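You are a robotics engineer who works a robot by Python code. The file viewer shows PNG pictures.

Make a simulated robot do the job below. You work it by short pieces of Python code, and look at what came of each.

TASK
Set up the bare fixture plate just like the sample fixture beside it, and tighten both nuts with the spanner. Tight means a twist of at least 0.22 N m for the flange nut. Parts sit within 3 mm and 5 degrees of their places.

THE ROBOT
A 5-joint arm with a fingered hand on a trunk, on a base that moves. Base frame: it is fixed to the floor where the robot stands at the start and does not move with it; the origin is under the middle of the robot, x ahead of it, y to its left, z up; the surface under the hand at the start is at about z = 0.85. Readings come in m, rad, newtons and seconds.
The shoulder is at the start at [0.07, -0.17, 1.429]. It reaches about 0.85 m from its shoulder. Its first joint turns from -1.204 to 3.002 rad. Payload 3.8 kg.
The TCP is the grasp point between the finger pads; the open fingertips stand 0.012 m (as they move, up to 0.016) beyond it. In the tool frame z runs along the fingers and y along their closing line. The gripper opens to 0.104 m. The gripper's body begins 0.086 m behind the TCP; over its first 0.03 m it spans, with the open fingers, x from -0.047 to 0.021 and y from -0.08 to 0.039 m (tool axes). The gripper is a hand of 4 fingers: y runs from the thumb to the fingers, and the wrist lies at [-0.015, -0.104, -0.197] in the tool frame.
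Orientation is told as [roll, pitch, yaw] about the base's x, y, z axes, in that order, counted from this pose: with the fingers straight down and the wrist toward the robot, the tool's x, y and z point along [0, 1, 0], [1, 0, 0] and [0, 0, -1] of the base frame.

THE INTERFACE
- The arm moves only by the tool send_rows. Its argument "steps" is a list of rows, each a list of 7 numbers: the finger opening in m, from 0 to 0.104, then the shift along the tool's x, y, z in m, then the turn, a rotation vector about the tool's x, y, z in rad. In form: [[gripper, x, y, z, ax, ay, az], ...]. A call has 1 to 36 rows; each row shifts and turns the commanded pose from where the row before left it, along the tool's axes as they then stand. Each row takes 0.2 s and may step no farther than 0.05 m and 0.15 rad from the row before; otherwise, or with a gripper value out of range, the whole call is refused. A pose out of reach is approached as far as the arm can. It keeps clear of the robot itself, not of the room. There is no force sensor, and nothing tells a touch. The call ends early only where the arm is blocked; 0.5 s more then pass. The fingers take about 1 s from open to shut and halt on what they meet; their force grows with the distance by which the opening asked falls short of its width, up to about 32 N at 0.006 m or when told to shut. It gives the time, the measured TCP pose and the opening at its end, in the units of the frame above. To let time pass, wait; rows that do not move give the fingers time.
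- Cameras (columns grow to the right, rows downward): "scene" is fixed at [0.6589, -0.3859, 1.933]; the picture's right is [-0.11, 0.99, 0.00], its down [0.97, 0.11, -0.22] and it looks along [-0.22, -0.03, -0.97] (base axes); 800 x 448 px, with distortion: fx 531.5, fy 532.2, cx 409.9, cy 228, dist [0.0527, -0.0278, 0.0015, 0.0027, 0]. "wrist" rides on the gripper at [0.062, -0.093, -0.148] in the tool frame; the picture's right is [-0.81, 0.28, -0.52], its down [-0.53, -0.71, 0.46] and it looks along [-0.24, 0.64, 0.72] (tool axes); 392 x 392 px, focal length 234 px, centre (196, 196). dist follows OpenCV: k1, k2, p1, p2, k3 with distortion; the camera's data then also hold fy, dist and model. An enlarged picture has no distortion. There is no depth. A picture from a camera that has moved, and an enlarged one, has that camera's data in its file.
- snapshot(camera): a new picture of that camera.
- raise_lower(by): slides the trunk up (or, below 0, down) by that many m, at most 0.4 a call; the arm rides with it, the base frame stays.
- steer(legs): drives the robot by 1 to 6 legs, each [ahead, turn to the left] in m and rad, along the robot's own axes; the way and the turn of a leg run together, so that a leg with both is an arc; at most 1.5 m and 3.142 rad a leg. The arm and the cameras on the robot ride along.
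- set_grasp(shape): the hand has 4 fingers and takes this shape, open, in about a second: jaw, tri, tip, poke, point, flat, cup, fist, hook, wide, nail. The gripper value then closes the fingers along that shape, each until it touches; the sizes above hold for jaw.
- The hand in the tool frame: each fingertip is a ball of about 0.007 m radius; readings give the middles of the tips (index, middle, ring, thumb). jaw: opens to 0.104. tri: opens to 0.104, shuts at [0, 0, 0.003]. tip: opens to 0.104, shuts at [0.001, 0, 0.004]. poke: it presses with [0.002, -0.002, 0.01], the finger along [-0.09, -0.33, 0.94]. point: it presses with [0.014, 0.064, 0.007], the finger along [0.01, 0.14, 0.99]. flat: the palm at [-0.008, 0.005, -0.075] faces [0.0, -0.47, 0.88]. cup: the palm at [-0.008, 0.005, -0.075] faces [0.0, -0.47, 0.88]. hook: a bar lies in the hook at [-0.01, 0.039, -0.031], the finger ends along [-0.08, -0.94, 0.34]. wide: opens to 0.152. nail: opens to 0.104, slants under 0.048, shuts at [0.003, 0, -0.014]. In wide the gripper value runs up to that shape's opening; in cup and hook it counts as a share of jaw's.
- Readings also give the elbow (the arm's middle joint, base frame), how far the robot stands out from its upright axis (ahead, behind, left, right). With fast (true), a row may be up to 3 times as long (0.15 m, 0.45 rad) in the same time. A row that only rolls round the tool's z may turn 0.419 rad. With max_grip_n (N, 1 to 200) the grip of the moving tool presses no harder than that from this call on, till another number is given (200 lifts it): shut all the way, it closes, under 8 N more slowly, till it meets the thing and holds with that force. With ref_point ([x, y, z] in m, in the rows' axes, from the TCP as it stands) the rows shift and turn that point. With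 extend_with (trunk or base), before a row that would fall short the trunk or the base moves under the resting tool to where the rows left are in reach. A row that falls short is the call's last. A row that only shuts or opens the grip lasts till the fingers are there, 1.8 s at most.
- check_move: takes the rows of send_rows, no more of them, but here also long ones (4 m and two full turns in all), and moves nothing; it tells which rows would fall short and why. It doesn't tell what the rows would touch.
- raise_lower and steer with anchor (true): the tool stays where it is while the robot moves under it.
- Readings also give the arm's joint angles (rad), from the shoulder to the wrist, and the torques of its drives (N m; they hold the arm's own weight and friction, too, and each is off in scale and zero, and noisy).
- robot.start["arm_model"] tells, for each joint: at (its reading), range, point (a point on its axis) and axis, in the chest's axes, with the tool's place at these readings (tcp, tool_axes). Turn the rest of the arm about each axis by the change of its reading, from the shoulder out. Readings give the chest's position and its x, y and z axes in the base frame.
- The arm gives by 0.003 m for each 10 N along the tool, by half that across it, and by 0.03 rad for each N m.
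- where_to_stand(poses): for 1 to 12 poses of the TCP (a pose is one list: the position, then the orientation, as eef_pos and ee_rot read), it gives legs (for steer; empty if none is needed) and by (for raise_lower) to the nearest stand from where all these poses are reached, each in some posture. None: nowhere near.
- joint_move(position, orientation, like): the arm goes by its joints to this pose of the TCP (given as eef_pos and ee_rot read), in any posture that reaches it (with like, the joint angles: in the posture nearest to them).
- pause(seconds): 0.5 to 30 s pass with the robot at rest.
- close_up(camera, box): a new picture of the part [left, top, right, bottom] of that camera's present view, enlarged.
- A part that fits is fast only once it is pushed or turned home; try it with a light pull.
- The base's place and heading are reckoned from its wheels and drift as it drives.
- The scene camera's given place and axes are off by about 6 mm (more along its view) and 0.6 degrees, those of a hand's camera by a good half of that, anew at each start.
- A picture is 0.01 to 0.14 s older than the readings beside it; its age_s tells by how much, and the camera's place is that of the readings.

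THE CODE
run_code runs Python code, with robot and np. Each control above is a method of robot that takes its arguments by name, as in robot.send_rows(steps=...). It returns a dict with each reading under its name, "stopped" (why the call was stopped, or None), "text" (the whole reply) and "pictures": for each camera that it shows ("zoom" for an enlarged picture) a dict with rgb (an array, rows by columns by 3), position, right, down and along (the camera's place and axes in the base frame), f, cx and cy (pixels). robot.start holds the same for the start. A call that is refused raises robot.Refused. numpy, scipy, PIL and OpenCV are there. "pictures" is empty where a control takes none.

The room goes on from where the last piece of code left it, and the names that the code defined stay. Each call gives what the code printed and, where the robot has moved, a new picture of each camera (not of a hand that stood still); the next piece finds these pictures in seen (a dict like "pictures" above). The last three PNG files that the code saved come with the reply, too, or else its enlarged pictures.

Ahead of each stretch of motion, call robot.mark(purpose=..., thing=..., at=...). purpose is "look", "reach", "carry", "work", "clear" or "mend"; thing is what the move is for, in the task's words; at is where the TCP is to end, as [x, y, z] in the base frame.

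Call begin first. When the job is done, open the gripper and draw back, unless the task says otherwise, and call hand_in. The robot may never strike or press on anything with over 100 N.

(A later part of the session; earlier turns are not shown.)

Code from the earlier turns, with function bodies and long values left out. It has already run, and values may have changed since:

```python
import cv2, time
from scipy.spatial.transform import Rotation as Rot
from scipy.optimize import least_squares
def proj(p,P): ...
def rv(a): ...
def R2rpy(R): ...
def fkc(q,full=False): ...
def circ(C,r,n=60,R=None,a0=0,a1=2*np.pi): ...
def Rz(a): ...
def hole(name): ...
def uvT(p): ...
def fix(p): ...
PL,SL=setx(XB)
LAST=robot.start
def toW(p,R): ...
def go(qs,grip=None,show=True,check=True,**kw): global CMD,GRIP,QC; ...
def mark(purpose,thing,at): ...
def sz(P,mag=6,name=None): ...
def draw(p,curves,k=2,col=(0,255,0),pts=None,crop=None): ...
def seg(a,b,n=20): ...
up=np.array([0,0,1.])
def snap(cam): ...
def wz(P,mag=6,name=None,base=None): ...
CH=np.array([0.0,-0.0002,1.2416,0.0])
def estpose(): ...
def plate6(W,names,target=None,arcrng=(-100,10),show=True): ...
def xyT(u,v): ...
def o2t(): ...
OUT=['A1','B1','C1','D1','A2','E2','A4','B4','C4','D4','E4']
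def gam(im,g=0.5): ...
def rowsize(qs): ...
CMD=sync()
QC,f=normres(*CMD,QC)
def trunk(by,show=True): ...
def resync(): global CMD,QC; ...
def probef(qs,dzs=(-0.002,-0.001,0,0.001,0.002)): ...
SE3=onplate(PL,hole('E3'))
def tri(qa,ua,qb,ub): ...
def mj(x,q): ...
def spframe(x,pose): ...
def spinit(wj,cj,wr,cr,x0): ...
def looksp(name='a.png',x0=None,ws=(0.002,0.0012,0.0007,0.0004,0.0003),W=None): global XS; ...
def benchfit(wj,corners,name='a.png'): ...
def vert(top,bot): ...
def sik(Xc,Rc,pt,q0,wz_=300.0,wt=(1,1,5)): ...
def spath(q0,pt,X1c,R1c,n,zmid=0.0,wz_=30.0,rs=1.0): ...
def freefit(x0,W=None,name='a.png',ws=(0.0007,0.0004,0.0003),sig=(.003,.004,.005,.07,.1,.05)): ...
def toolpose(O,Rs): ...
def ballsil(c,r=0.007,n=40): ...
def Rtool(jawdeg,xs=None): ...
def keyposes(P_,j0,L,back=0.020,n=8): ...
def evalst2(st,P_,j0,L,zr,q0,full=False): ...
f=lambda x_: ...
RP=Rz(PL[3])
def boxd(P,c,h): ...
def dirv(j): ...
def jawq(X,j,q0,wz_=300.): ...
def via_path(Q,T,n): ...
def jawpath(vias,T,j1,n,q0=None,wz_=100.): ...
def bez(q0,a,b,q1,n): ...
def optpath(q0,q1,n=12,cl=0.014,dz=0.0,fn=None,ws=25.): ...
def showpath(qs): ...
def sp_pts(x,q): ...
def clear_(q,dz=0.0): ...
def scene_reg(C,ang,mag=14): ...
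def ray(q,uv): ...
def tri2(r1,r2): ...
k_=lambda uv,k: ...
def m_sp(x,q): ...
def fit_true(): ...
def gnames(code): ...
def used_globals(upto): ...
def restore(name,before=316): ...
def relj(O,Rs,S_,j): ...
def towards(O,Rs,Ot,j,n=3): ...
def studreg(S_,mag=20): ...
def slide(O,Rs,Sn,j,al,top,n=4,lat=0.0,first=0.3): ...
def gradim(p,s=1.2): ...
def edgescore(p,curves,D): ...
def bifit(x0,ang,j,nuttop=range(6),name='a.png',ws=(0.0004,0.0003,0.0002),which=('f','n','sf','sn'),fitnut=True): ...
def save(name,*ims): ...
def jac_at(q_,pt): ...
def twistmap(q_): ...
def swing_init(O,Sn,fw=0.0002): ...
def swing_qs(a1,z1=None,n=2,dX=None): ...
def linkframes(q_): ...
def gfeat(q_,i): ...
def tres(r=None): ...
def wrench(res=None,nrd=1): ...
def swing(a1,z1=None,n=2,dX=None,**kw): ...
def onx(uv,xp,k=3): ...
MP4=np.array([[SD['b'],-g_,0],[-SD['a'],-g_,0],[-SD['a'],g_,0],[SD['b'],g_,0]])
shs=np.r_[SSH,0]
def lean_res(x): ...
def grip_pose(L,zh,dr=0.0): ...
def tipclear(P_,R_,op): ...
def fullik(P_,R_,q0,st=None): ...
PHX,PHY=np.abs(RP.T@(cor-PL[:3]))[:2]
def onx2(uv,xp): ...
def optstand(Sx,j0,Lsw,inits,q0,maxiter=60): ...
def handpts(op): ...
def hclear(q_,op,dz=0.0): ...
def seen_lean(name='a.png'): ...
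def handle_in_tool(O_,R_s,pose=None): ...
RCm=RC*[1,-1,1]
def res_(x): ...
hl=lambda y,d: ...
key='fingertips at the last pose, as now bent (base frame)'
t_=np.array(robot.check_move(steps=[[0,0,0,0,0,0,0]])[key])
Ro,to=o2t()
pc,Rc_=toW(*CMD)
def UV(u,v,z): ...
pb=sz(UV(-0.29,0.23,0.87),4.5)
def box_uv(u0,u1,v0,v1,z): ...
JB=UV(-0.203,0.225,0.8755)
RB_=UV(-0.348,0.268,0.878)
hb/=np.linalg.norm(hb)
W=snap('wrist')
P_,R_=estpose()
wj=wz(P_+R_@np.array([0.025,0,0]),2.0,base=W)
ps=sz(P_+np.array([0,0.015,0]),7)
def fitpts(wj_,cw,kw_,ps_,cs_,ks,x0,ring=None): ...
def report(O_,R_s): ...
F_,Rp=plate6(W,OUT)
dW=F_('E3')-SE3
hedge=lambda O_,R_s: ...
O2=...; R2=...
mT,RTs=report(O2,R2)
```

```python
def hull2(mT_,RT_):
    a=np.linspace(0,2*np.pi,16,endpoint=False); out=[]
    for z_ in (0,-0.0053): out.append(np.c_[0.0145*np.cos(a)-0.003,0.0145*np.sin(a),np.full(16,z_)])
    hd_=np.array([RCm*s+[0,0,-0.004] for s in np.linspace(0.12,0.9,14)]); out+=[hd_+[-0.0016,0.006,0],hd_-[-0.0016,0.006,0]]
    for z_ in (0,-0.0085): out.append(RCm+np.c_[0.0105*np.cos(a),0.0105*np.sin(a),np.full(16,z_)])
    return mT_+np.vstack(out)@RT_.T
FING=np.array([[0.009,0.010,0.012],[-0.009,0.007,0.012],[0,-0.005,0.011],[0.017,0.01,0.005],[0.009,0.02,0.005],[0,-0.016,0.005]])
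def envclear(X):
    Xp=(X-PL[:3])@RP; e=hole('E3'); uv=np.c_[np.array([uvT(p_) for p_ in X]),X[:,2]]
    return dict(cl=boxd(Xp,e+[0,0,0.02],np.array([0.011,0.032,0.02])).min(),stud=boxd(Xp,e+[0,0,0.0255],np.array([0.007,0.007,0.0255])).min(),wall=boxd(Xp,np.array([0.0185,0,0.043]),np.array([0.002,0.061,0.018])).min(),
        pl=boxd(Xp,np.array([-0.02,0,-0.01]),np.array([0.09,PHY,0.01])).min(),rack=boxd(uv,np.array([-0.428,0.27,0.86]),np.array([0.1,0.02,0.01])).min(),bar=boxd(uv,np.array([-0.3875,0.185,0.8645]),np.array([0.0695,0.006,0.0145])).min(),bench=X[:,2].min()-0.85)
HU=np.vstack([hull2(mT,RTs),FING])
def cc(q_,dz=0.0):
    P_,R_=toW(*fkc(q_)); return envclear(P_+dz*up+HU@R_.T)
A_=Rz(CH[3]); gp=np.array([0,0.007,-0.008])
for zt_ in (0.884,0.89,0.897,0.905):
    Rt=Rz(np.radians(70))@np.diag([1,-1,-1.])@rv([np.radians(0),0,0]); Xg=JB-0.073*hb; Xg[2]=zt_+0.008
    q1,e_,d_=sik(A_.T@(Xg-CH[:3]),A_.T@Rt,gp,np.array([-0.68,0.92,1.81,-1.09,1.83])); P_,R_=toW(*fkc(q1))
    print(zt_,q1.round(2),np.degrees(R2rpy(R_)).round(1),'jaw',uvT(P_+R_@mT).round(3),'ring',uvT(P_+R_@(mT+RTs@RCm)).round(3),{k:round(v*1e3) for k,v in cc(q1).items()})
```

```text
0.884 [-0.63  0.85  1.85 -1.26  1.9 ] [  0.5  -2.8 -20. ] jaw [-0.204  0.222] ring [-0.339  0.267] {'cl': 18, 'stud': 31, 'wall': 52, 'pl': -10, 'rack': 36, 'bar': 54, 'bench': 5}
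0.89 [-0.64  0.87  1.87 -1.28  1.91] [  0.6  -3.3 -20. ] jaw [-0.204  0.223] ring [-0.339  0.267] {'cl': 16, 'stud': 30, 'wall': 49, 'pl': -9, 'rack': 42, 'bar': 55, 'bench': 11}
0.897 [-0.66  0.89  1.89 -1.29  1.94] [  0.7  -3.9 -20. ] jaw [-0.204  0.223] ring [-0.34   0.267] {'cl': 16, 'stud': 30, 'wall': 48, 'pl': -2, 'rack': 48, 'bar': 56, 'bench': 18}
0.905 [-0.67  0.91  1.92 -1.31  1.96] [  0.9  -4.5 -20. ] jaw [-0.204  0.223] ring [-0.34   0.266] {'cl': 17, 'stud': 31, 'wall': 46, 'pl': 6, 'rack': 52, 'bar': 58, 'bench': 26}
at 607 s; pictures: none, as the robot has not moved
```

```python
Xg=JB-0.075*hb; Xg[2]=0.905+0.008
q1,e_,d_=sik(A_.T@(Xg-CH[:3]),A_.T@Rt,gp,q1)
qs=optpath(QC,q1,14,cl=0.011,fn=lambda q_:min(cc(q_).values()),ws=15.)
for q_ in qs:
    P_,R_=toW(*fkc(q_)); h2=R_@RTs@(-RCm)/0.1513; print(P_.round(4),q_.round(2),np.degrees(R2rpy(R_)).round(0),'slope %.0f'%np.degrees(np.arcsin(h2[2])),{k:round(v*1e3) for k,v in cc(q_).items() if v<0.03})
pf=probef(qs); print(pf,rowsize(qs))
```

```text
[ 0.4245 -0.4455  0.926 ] [-1.11  1.5   1.55  0.09  2.53] [27. 23. 15.] slope 12 {'cl': 25, 'stud': 22}
[ 0.4279 -0.4489  0.9211] [-1.08  1.45  1.56  0.03  2.55] [27. 22. 10.] slope 12 {'cl': 20, 'stud': 17, 'wall': 30}
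[ 0.4307 -0.4528  0.9144] [-1.05  1.39  1.59 -0.06  2.57] [28. 20.  5.] slope 12 {'cl': 14, 'stud': 11, 'wall': 25}
[ 0.4315 -0.4564  0.9071] [-1.02  1.32  1.62 -0.18  2.57] [28. 18. -1.] slope 11 {'cl': 11, 'stud': 13, 'wall': 24, 'rack': 27}
[ 0.4302 -0.4592  0.9003] [-0.98  1.25  1.66 -0.31  2.55] [27. 16. -6.] slope 10 {'cl': 11, 'stud': 16, 'wall': 26, 'pl': 27, 'rack': 17}
[ 0.4272 -0.4612  0.8951] [-0.94  1.19  1.71 -0.45  2.52] [ 25.  13. -11.] slope 8 {'cl': 12, 'stud': 18, 'wall': 28, 'pl': 26, 'rack': 11, 'bench': 29}
[ 0.4234 -0.4629  0.8923] [-0.91  1.13  1.76 -0.6   2.46] [ 23.  10. -14.] slope 5 {'cl': 12, 'stud': 18, 'wall': 29, 'pl': 23, 'rack': 12, 'bench': 27}
[ 0.4197 -0.4649  0.8919] [-0.87  1.08  1.81 -0.75  2.38] [ 20.   6. -16.] slope 1 {'cl': 11, 'stud': 18, 'pl': 19, 'rack': 17, 'bench': 27}
[ 0.4168 -0.4674  0.8935] [-0.83  1.04  1.85 -0.89  2.3 ] [ 16.   3. -18.] slope -3 {'cl': 11, 'stud': 19, 'pl': 15, 'rack': 25, 'bench': 29}
[ 0.4147 -0.4705  0.8963] [-0.8   1.01  1.88 -1.02  2.21] [ 12.   1. -19.] slope -8 {'cl': 11, 'stud': 22, 'pl': 12}
[ 0.4134 -0.4738  0.8993] [-0.76  0.98  1.9  -1.13  2.12] [  8.  -2. -19.] slope -12 {'cl': 13, 'stud': 25, 'pl': 10, 'bench': 30}
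[ 0.4126 -0.4768  0.9019] [-0.72  0.95  1.92 -1.21  2.05] [  5.  -3. -20.] slope -16 {'cl': 14, 'stud': 28, 'pl': 8, 'bench': 28}
[ 0.412  -0.479   0.9036] [-0.7   0.93  1.92 -1.27  2.  ] [  2.  -4. -20.] slope -18 {'cl': 16, 'pl': 7, 'bench': 27}
[ 0.4117 -0.4801  0.9045] [-0.68  0.92  1.92 -1.31  1.97] [  1.  -5. -20.] slope -20 {'cl': 17, 'pl': 6, 'bench': 26}
['-2:ok', '-1:ok', '0:ok', '1:ok', '2:ok'] (np.float64(0.0082), np.float64(0.108))
at 607 s; pictures: scene, wrist
```

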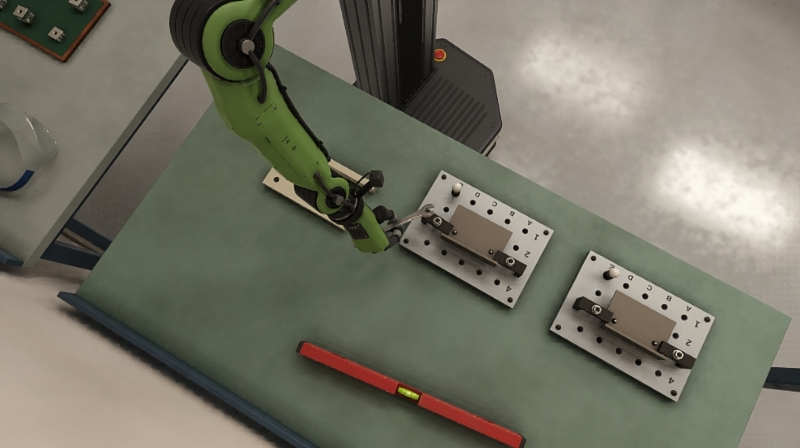

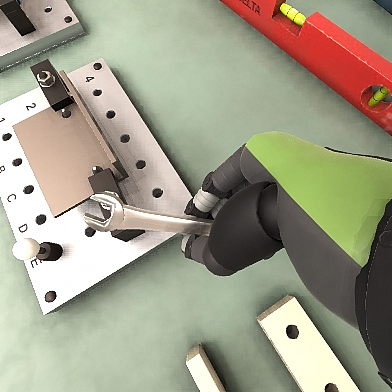

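```python
go(qs); resync(); print(LAST['fingertips'])
W=snap('wrist'); P_,R_=estpose()
wj=wz(P_+R_@np.array([0.025,0,0]),2.0,base=W); save('w.png',cv2.resize(gam(wj['rgb'],0.85),None,fx=3,fy=3,interpolation=cv2.INTER_CUBIC))
ps=sz(P_,5.5); save('s.png',cv2.resize(gam(ps['rgb'],0.7),None,fx=2,fy=2,interpolation=cv2.INTER_CUBIC))
```

```text
t 610.1 stop None pos [ 0.4119 -0.4803  0.9052] rpy [  0.8   -4.64 -20.11] open 0.0065 err mm [ 0.2 -0.2  0.7] deg [-0.17 -0.02 -0.11] tq [-0.33  9.46  2.96 -0.33  0.05]
[[0.0085, 0.0095, 0.0026], [-0.0094, 0.0059, 0.0034], [-0.0252, -0.005, -0.0648], [-0.0002, -0.0035, 0.0006]]
at 610 s; pictures: scene, wrist, w.png, s.png
```

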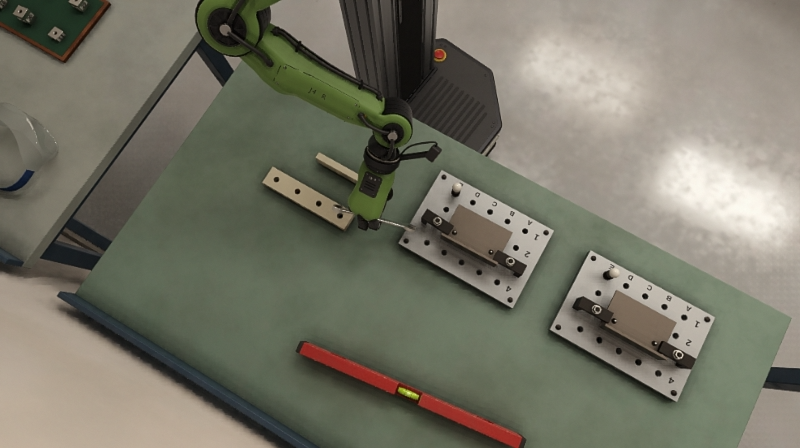

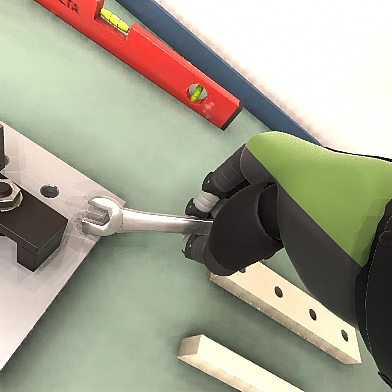

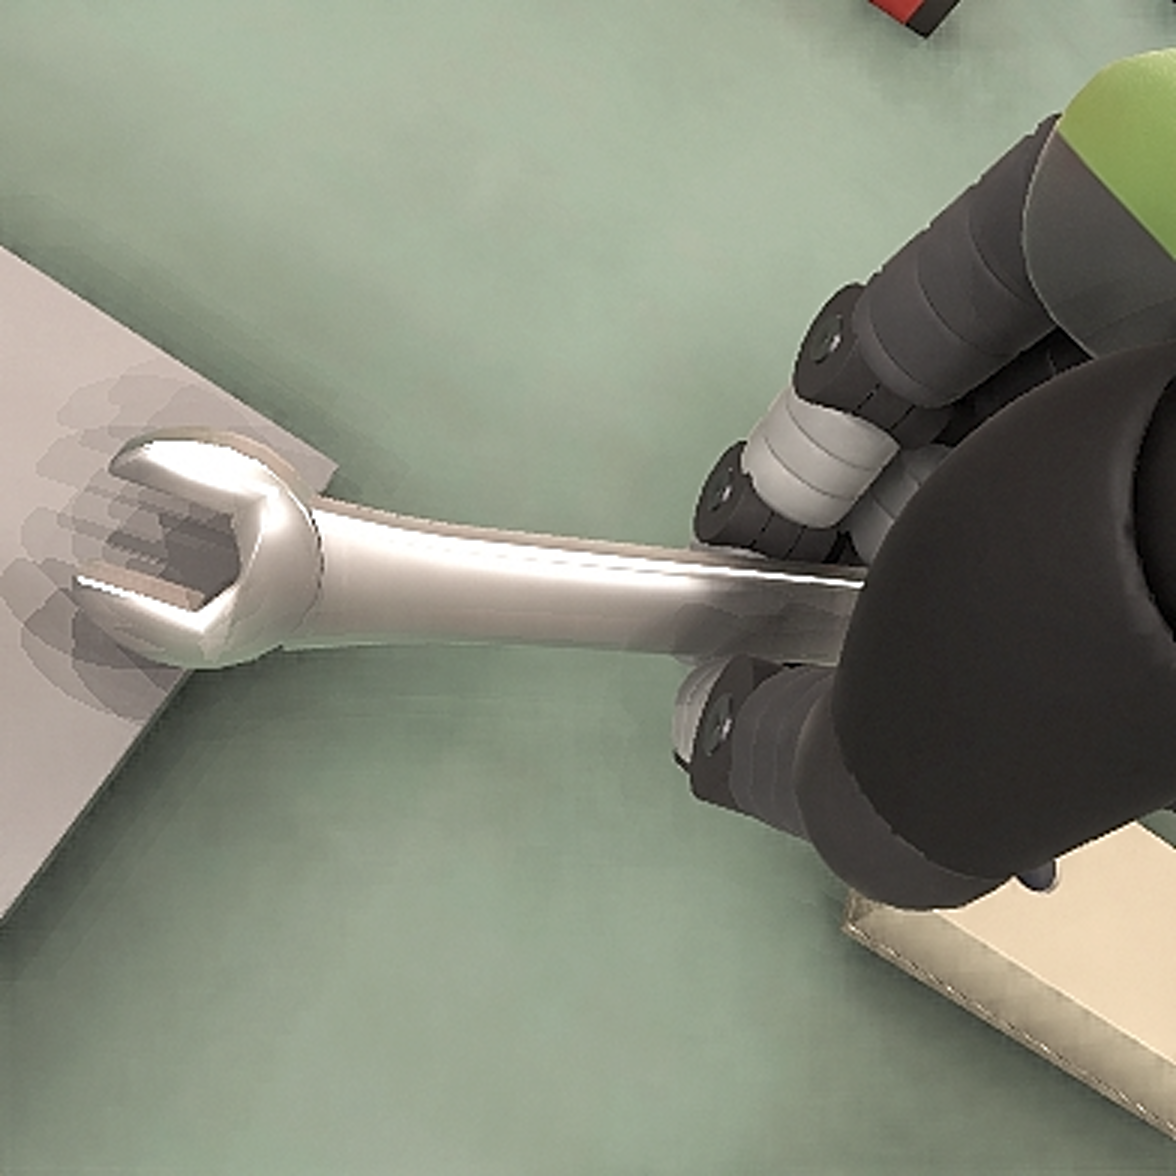

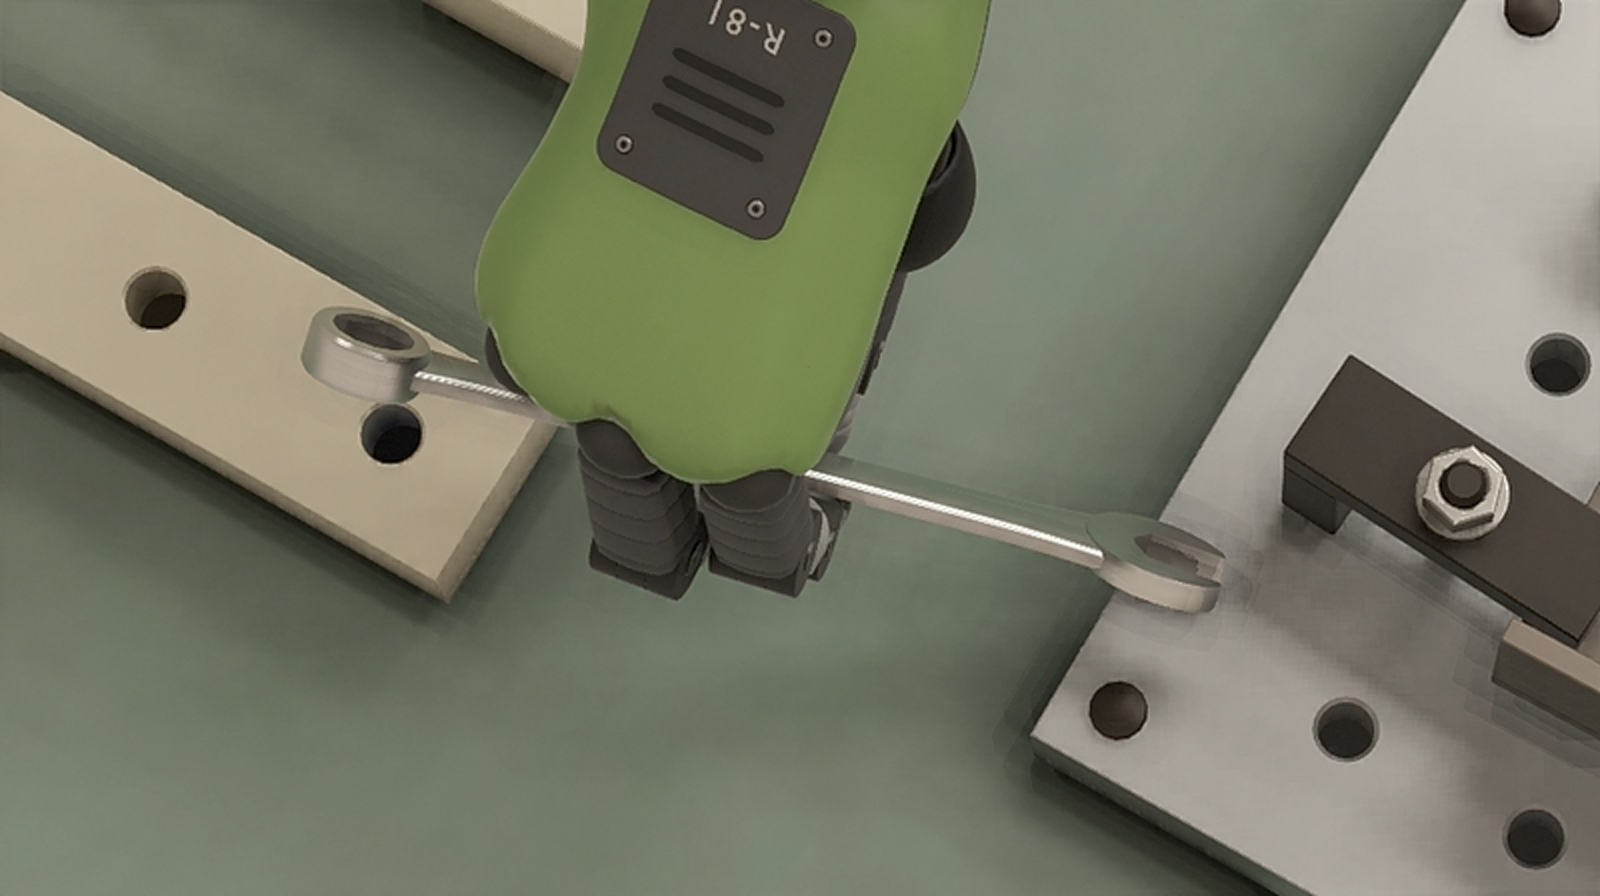

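```python
def Rhand(azx,pit=0,ro=0): return Rz(np.radians(azx))@np.diag([1,-1,-1.])@rv([0,np.radians(pit),0])@rv([np.radians(ro),0,0])
def armto(X,Rt_,pt,n=4,g=None,run=True,**kw):
    A_=Rz(CH[3]); qs_,info=spath(QC,pt,A_.T@(X-CH[:3]),A_.T@Rt_,n,wz_=300.); P_,R_=toW(*fkc(qs_[-1])); pf=probef(qs_)
    print('to',P_.round(4),np.degrees(R2rpy(R_)).round(1),qs_[-1].round(2),pf,rowsize(qs_))
    if run:
        assert pf[2].endswith('ok'); go(qs_,g,**kw); resync()
    return qs_
def views(mag=5.5):
    global W,wj,ps
    W=snap('wrist'); P_,R_=estpose()
    wj=wz(P_+R_@np.array([0.025,0,0]),2.0,base=W); save('w.png',cv2.resize(gam(wj['rgb'],0.85),None,fx=3,fy=3,interpolation=cv2.INTER_CUBIC))
    ps=sz(P_,mag); save('s.png',cv2.resize(gam(ps['rgb'],0.7),None,fx=2,fy=2,interpolation=cv2.INTER_CUBIC)); print(LAST['fingertips'],LAST['opening'])
Pc,Rc_=toW(*CMD); Xg=Pc+Rc_@gp
armto(Xg-0.018*up,Rhand(75.5,0,-2),gp,n=5); views()
```

```text
to [ 0.4112 -0.4808  0.8868] [  0.1  -2.6 -14.5] [-0.68  0.9   1.86 -1.19  1.88] ['-2:ok', '-1:ok', '0:ok', '1:ok', '2:ok'] (np.float64(0.0049), np.float64(0.028))
t 611.3 stop None pos [ 0.4104 -0.4825  0.8862] rpy [  0.06  -2.64 -14.55] open 0.0065 err mm [-0.8 -1.6 -0.6] deg [-0.07 -0.05 -0.06] tq [-0.29  9.45  2.73 -0.17  0.04]
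[[0.0078, 0.0078, 0.0032], [-0.0094, 0.0059, 0.0034], [-0.0252, -0.005, -0.0648], [-0.0002, -0.0035, 0.0006]] 0.0065
at 611 s; pictures: scene, wrist, w.png, s.png
```

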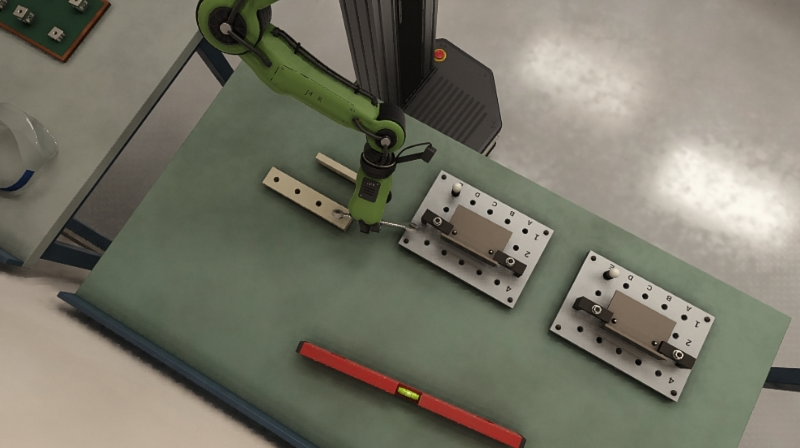

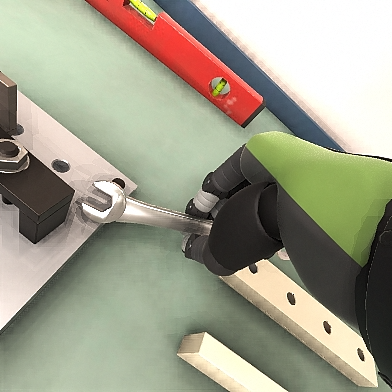

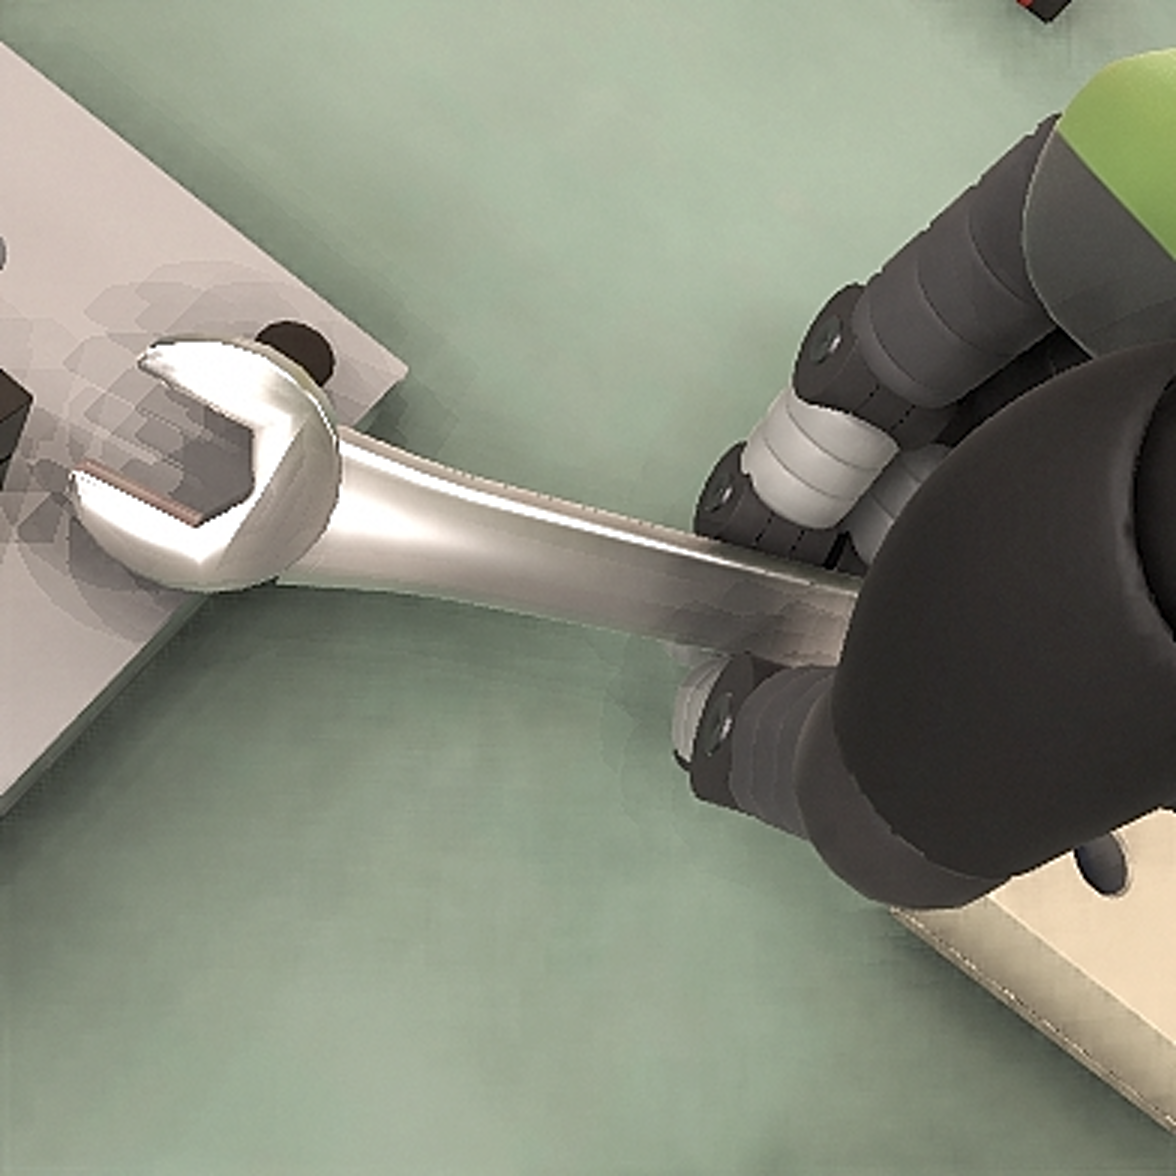

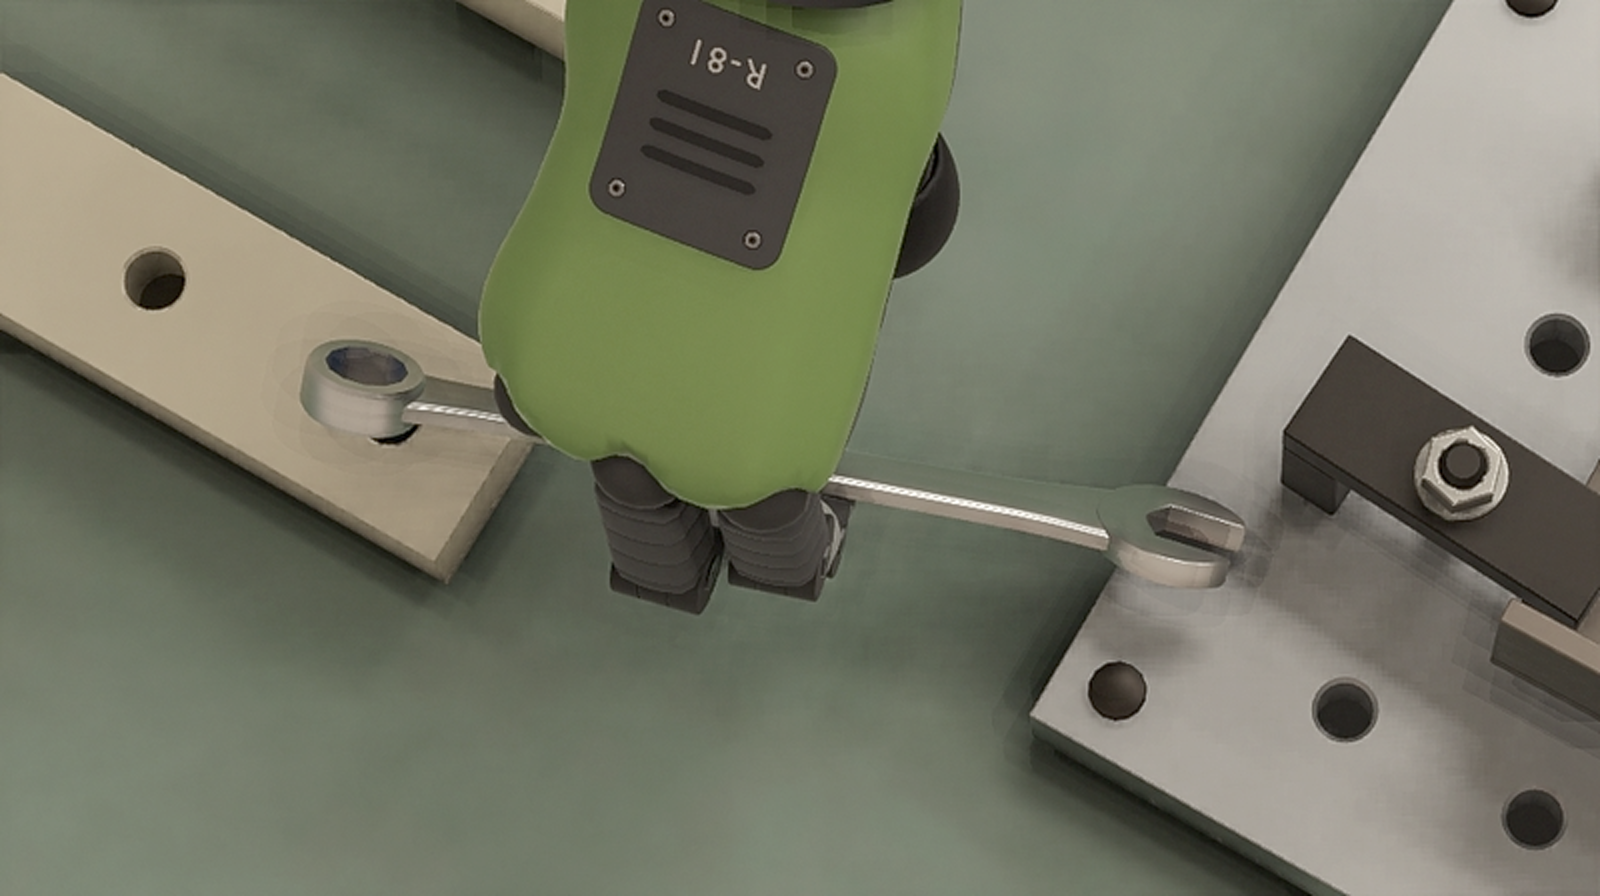

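```python
Pc,Rc_=toW(*CMD); Xg=Pc+Rc_@gp
armto(Xg-0.0155*up,Rhand(79.5,0,-2),gp,n=4); views()
```

```text
to [ 0.4111 -0.4812  0.8717] [ -0.1  -1.1 -10.5] [-0.68  0.88  1.81 -1.09  1.81] ['-2:ok', '-1:ok', '0:ok', '1:ok', '2:ok'] (np.float64(0.005), np.float64(0.024))
t 612.5 stop None pos [ 0.4102 -0.481   0.8719] rpy [ -0.17  -0.97 -10.6 ] open 0.0016 err mm [-0.9  0.2  0.2] deg [ 0.    0.15 -0.09] tq [-0.49  9.44  3.07 -0.15  0.13]
[[0.0081, 0.0046, 0.003], [-0.0085, 0.0011, 0.0027], [-0.0243, -0.0074, -0.0603], [0.0013, -0.0065, -0.0001]] 0.0016
at 612 s; pictures: scene, wrist, w.png, s.png
```

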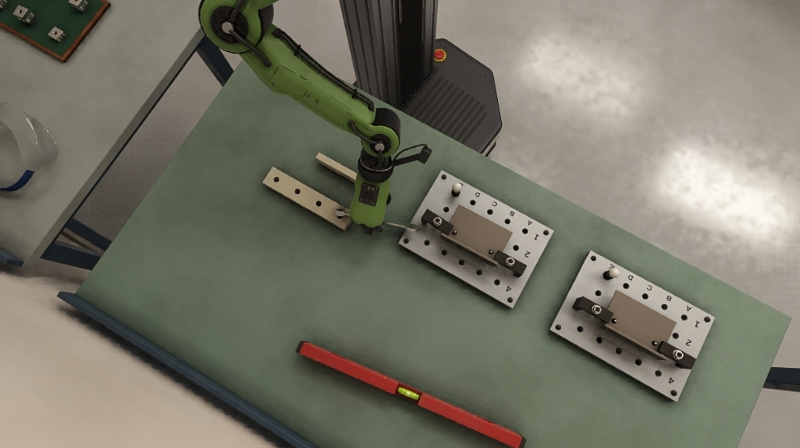

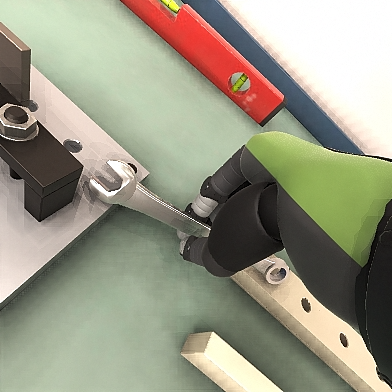

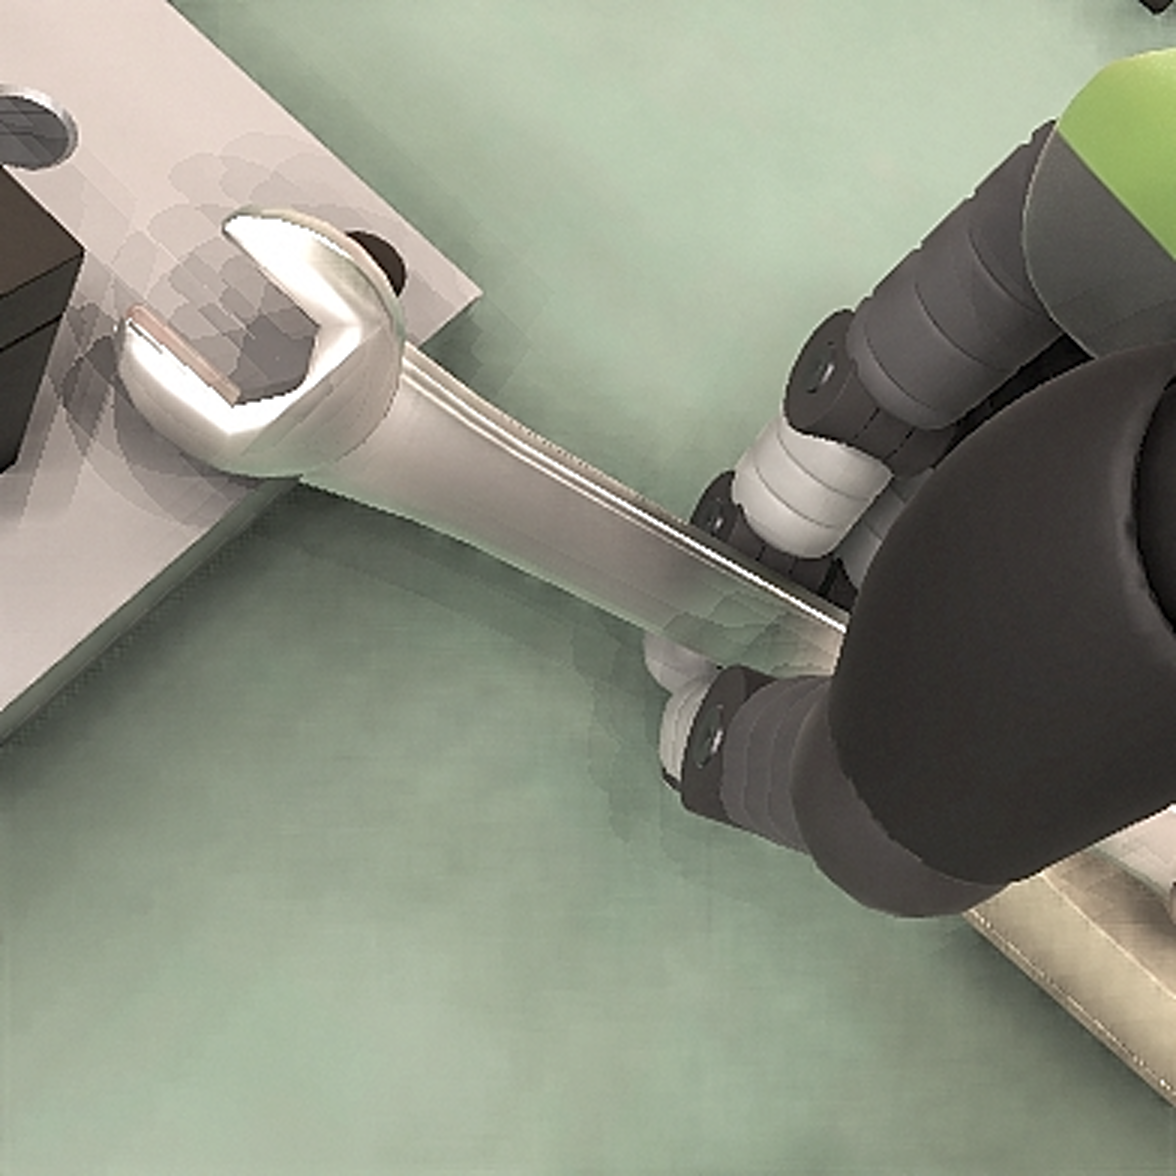

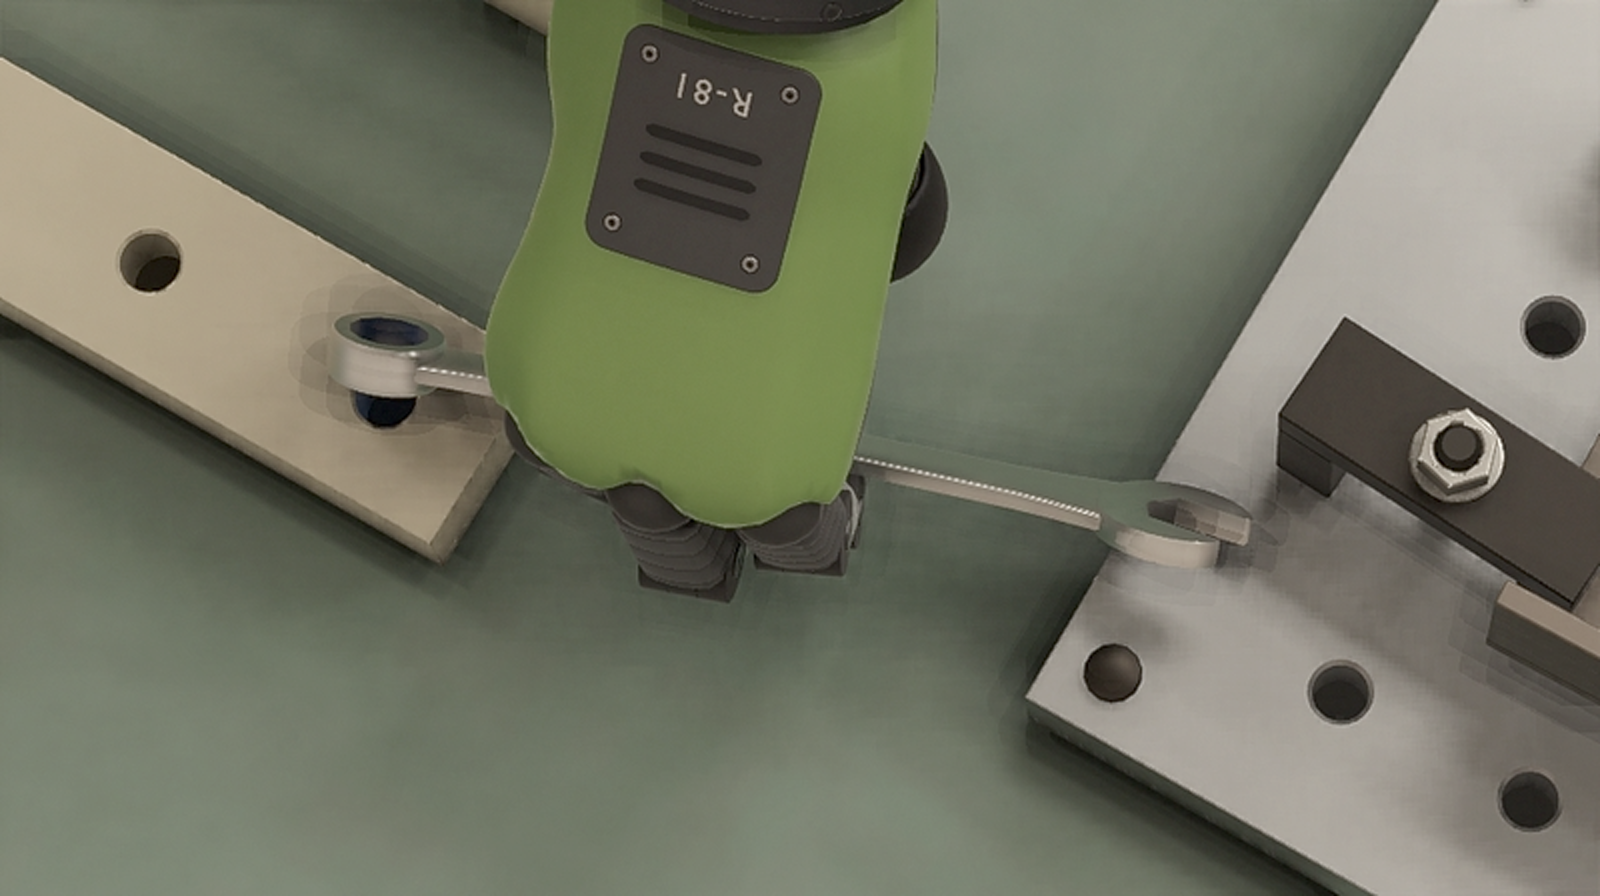

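```python
Pc,Rc_=toW(*CMD); Xg=Pc+Rc_@gp
armto(Xg+0.011*Rc_[:,1]*[1,1,0]+0.0045*up+0.003*Rc_[:,0],Rhand(79.0,0,-2.5),gp,n=7,g=0.024); views()
```

```text
to [ 0.4225 -0.4809  0.8754] [ -0.1  -2.2 -11. ] [-0.66  0.89  1.79 -1.09  1.81] ['-2:ok', '-1:ok', '0:ok', '1:ok', '2:ok'] (np.float64(0.0024), np.float64(0.004))
t 614.2 stop None pos [ 0.4224 -0.4822  0.8748] rpy [  0.    -2.29 -11.11] open 0.0225 err mm [-0.1 -1.3 -0.6] deg [ 0.03 -0.12 -0.11] tq [-0.52  9.73  2.98 -0.22  0.1 ]
[[0.0088, 0.0196, 0.0037], [-0.0084, 0.0194, 0.0037], [-0.0245, -0.007, -0.0554], [0.0001, -0.02, 0.003]] 0.0225
at 614 s; pictures: scene, wrist, w.png, s.png
```

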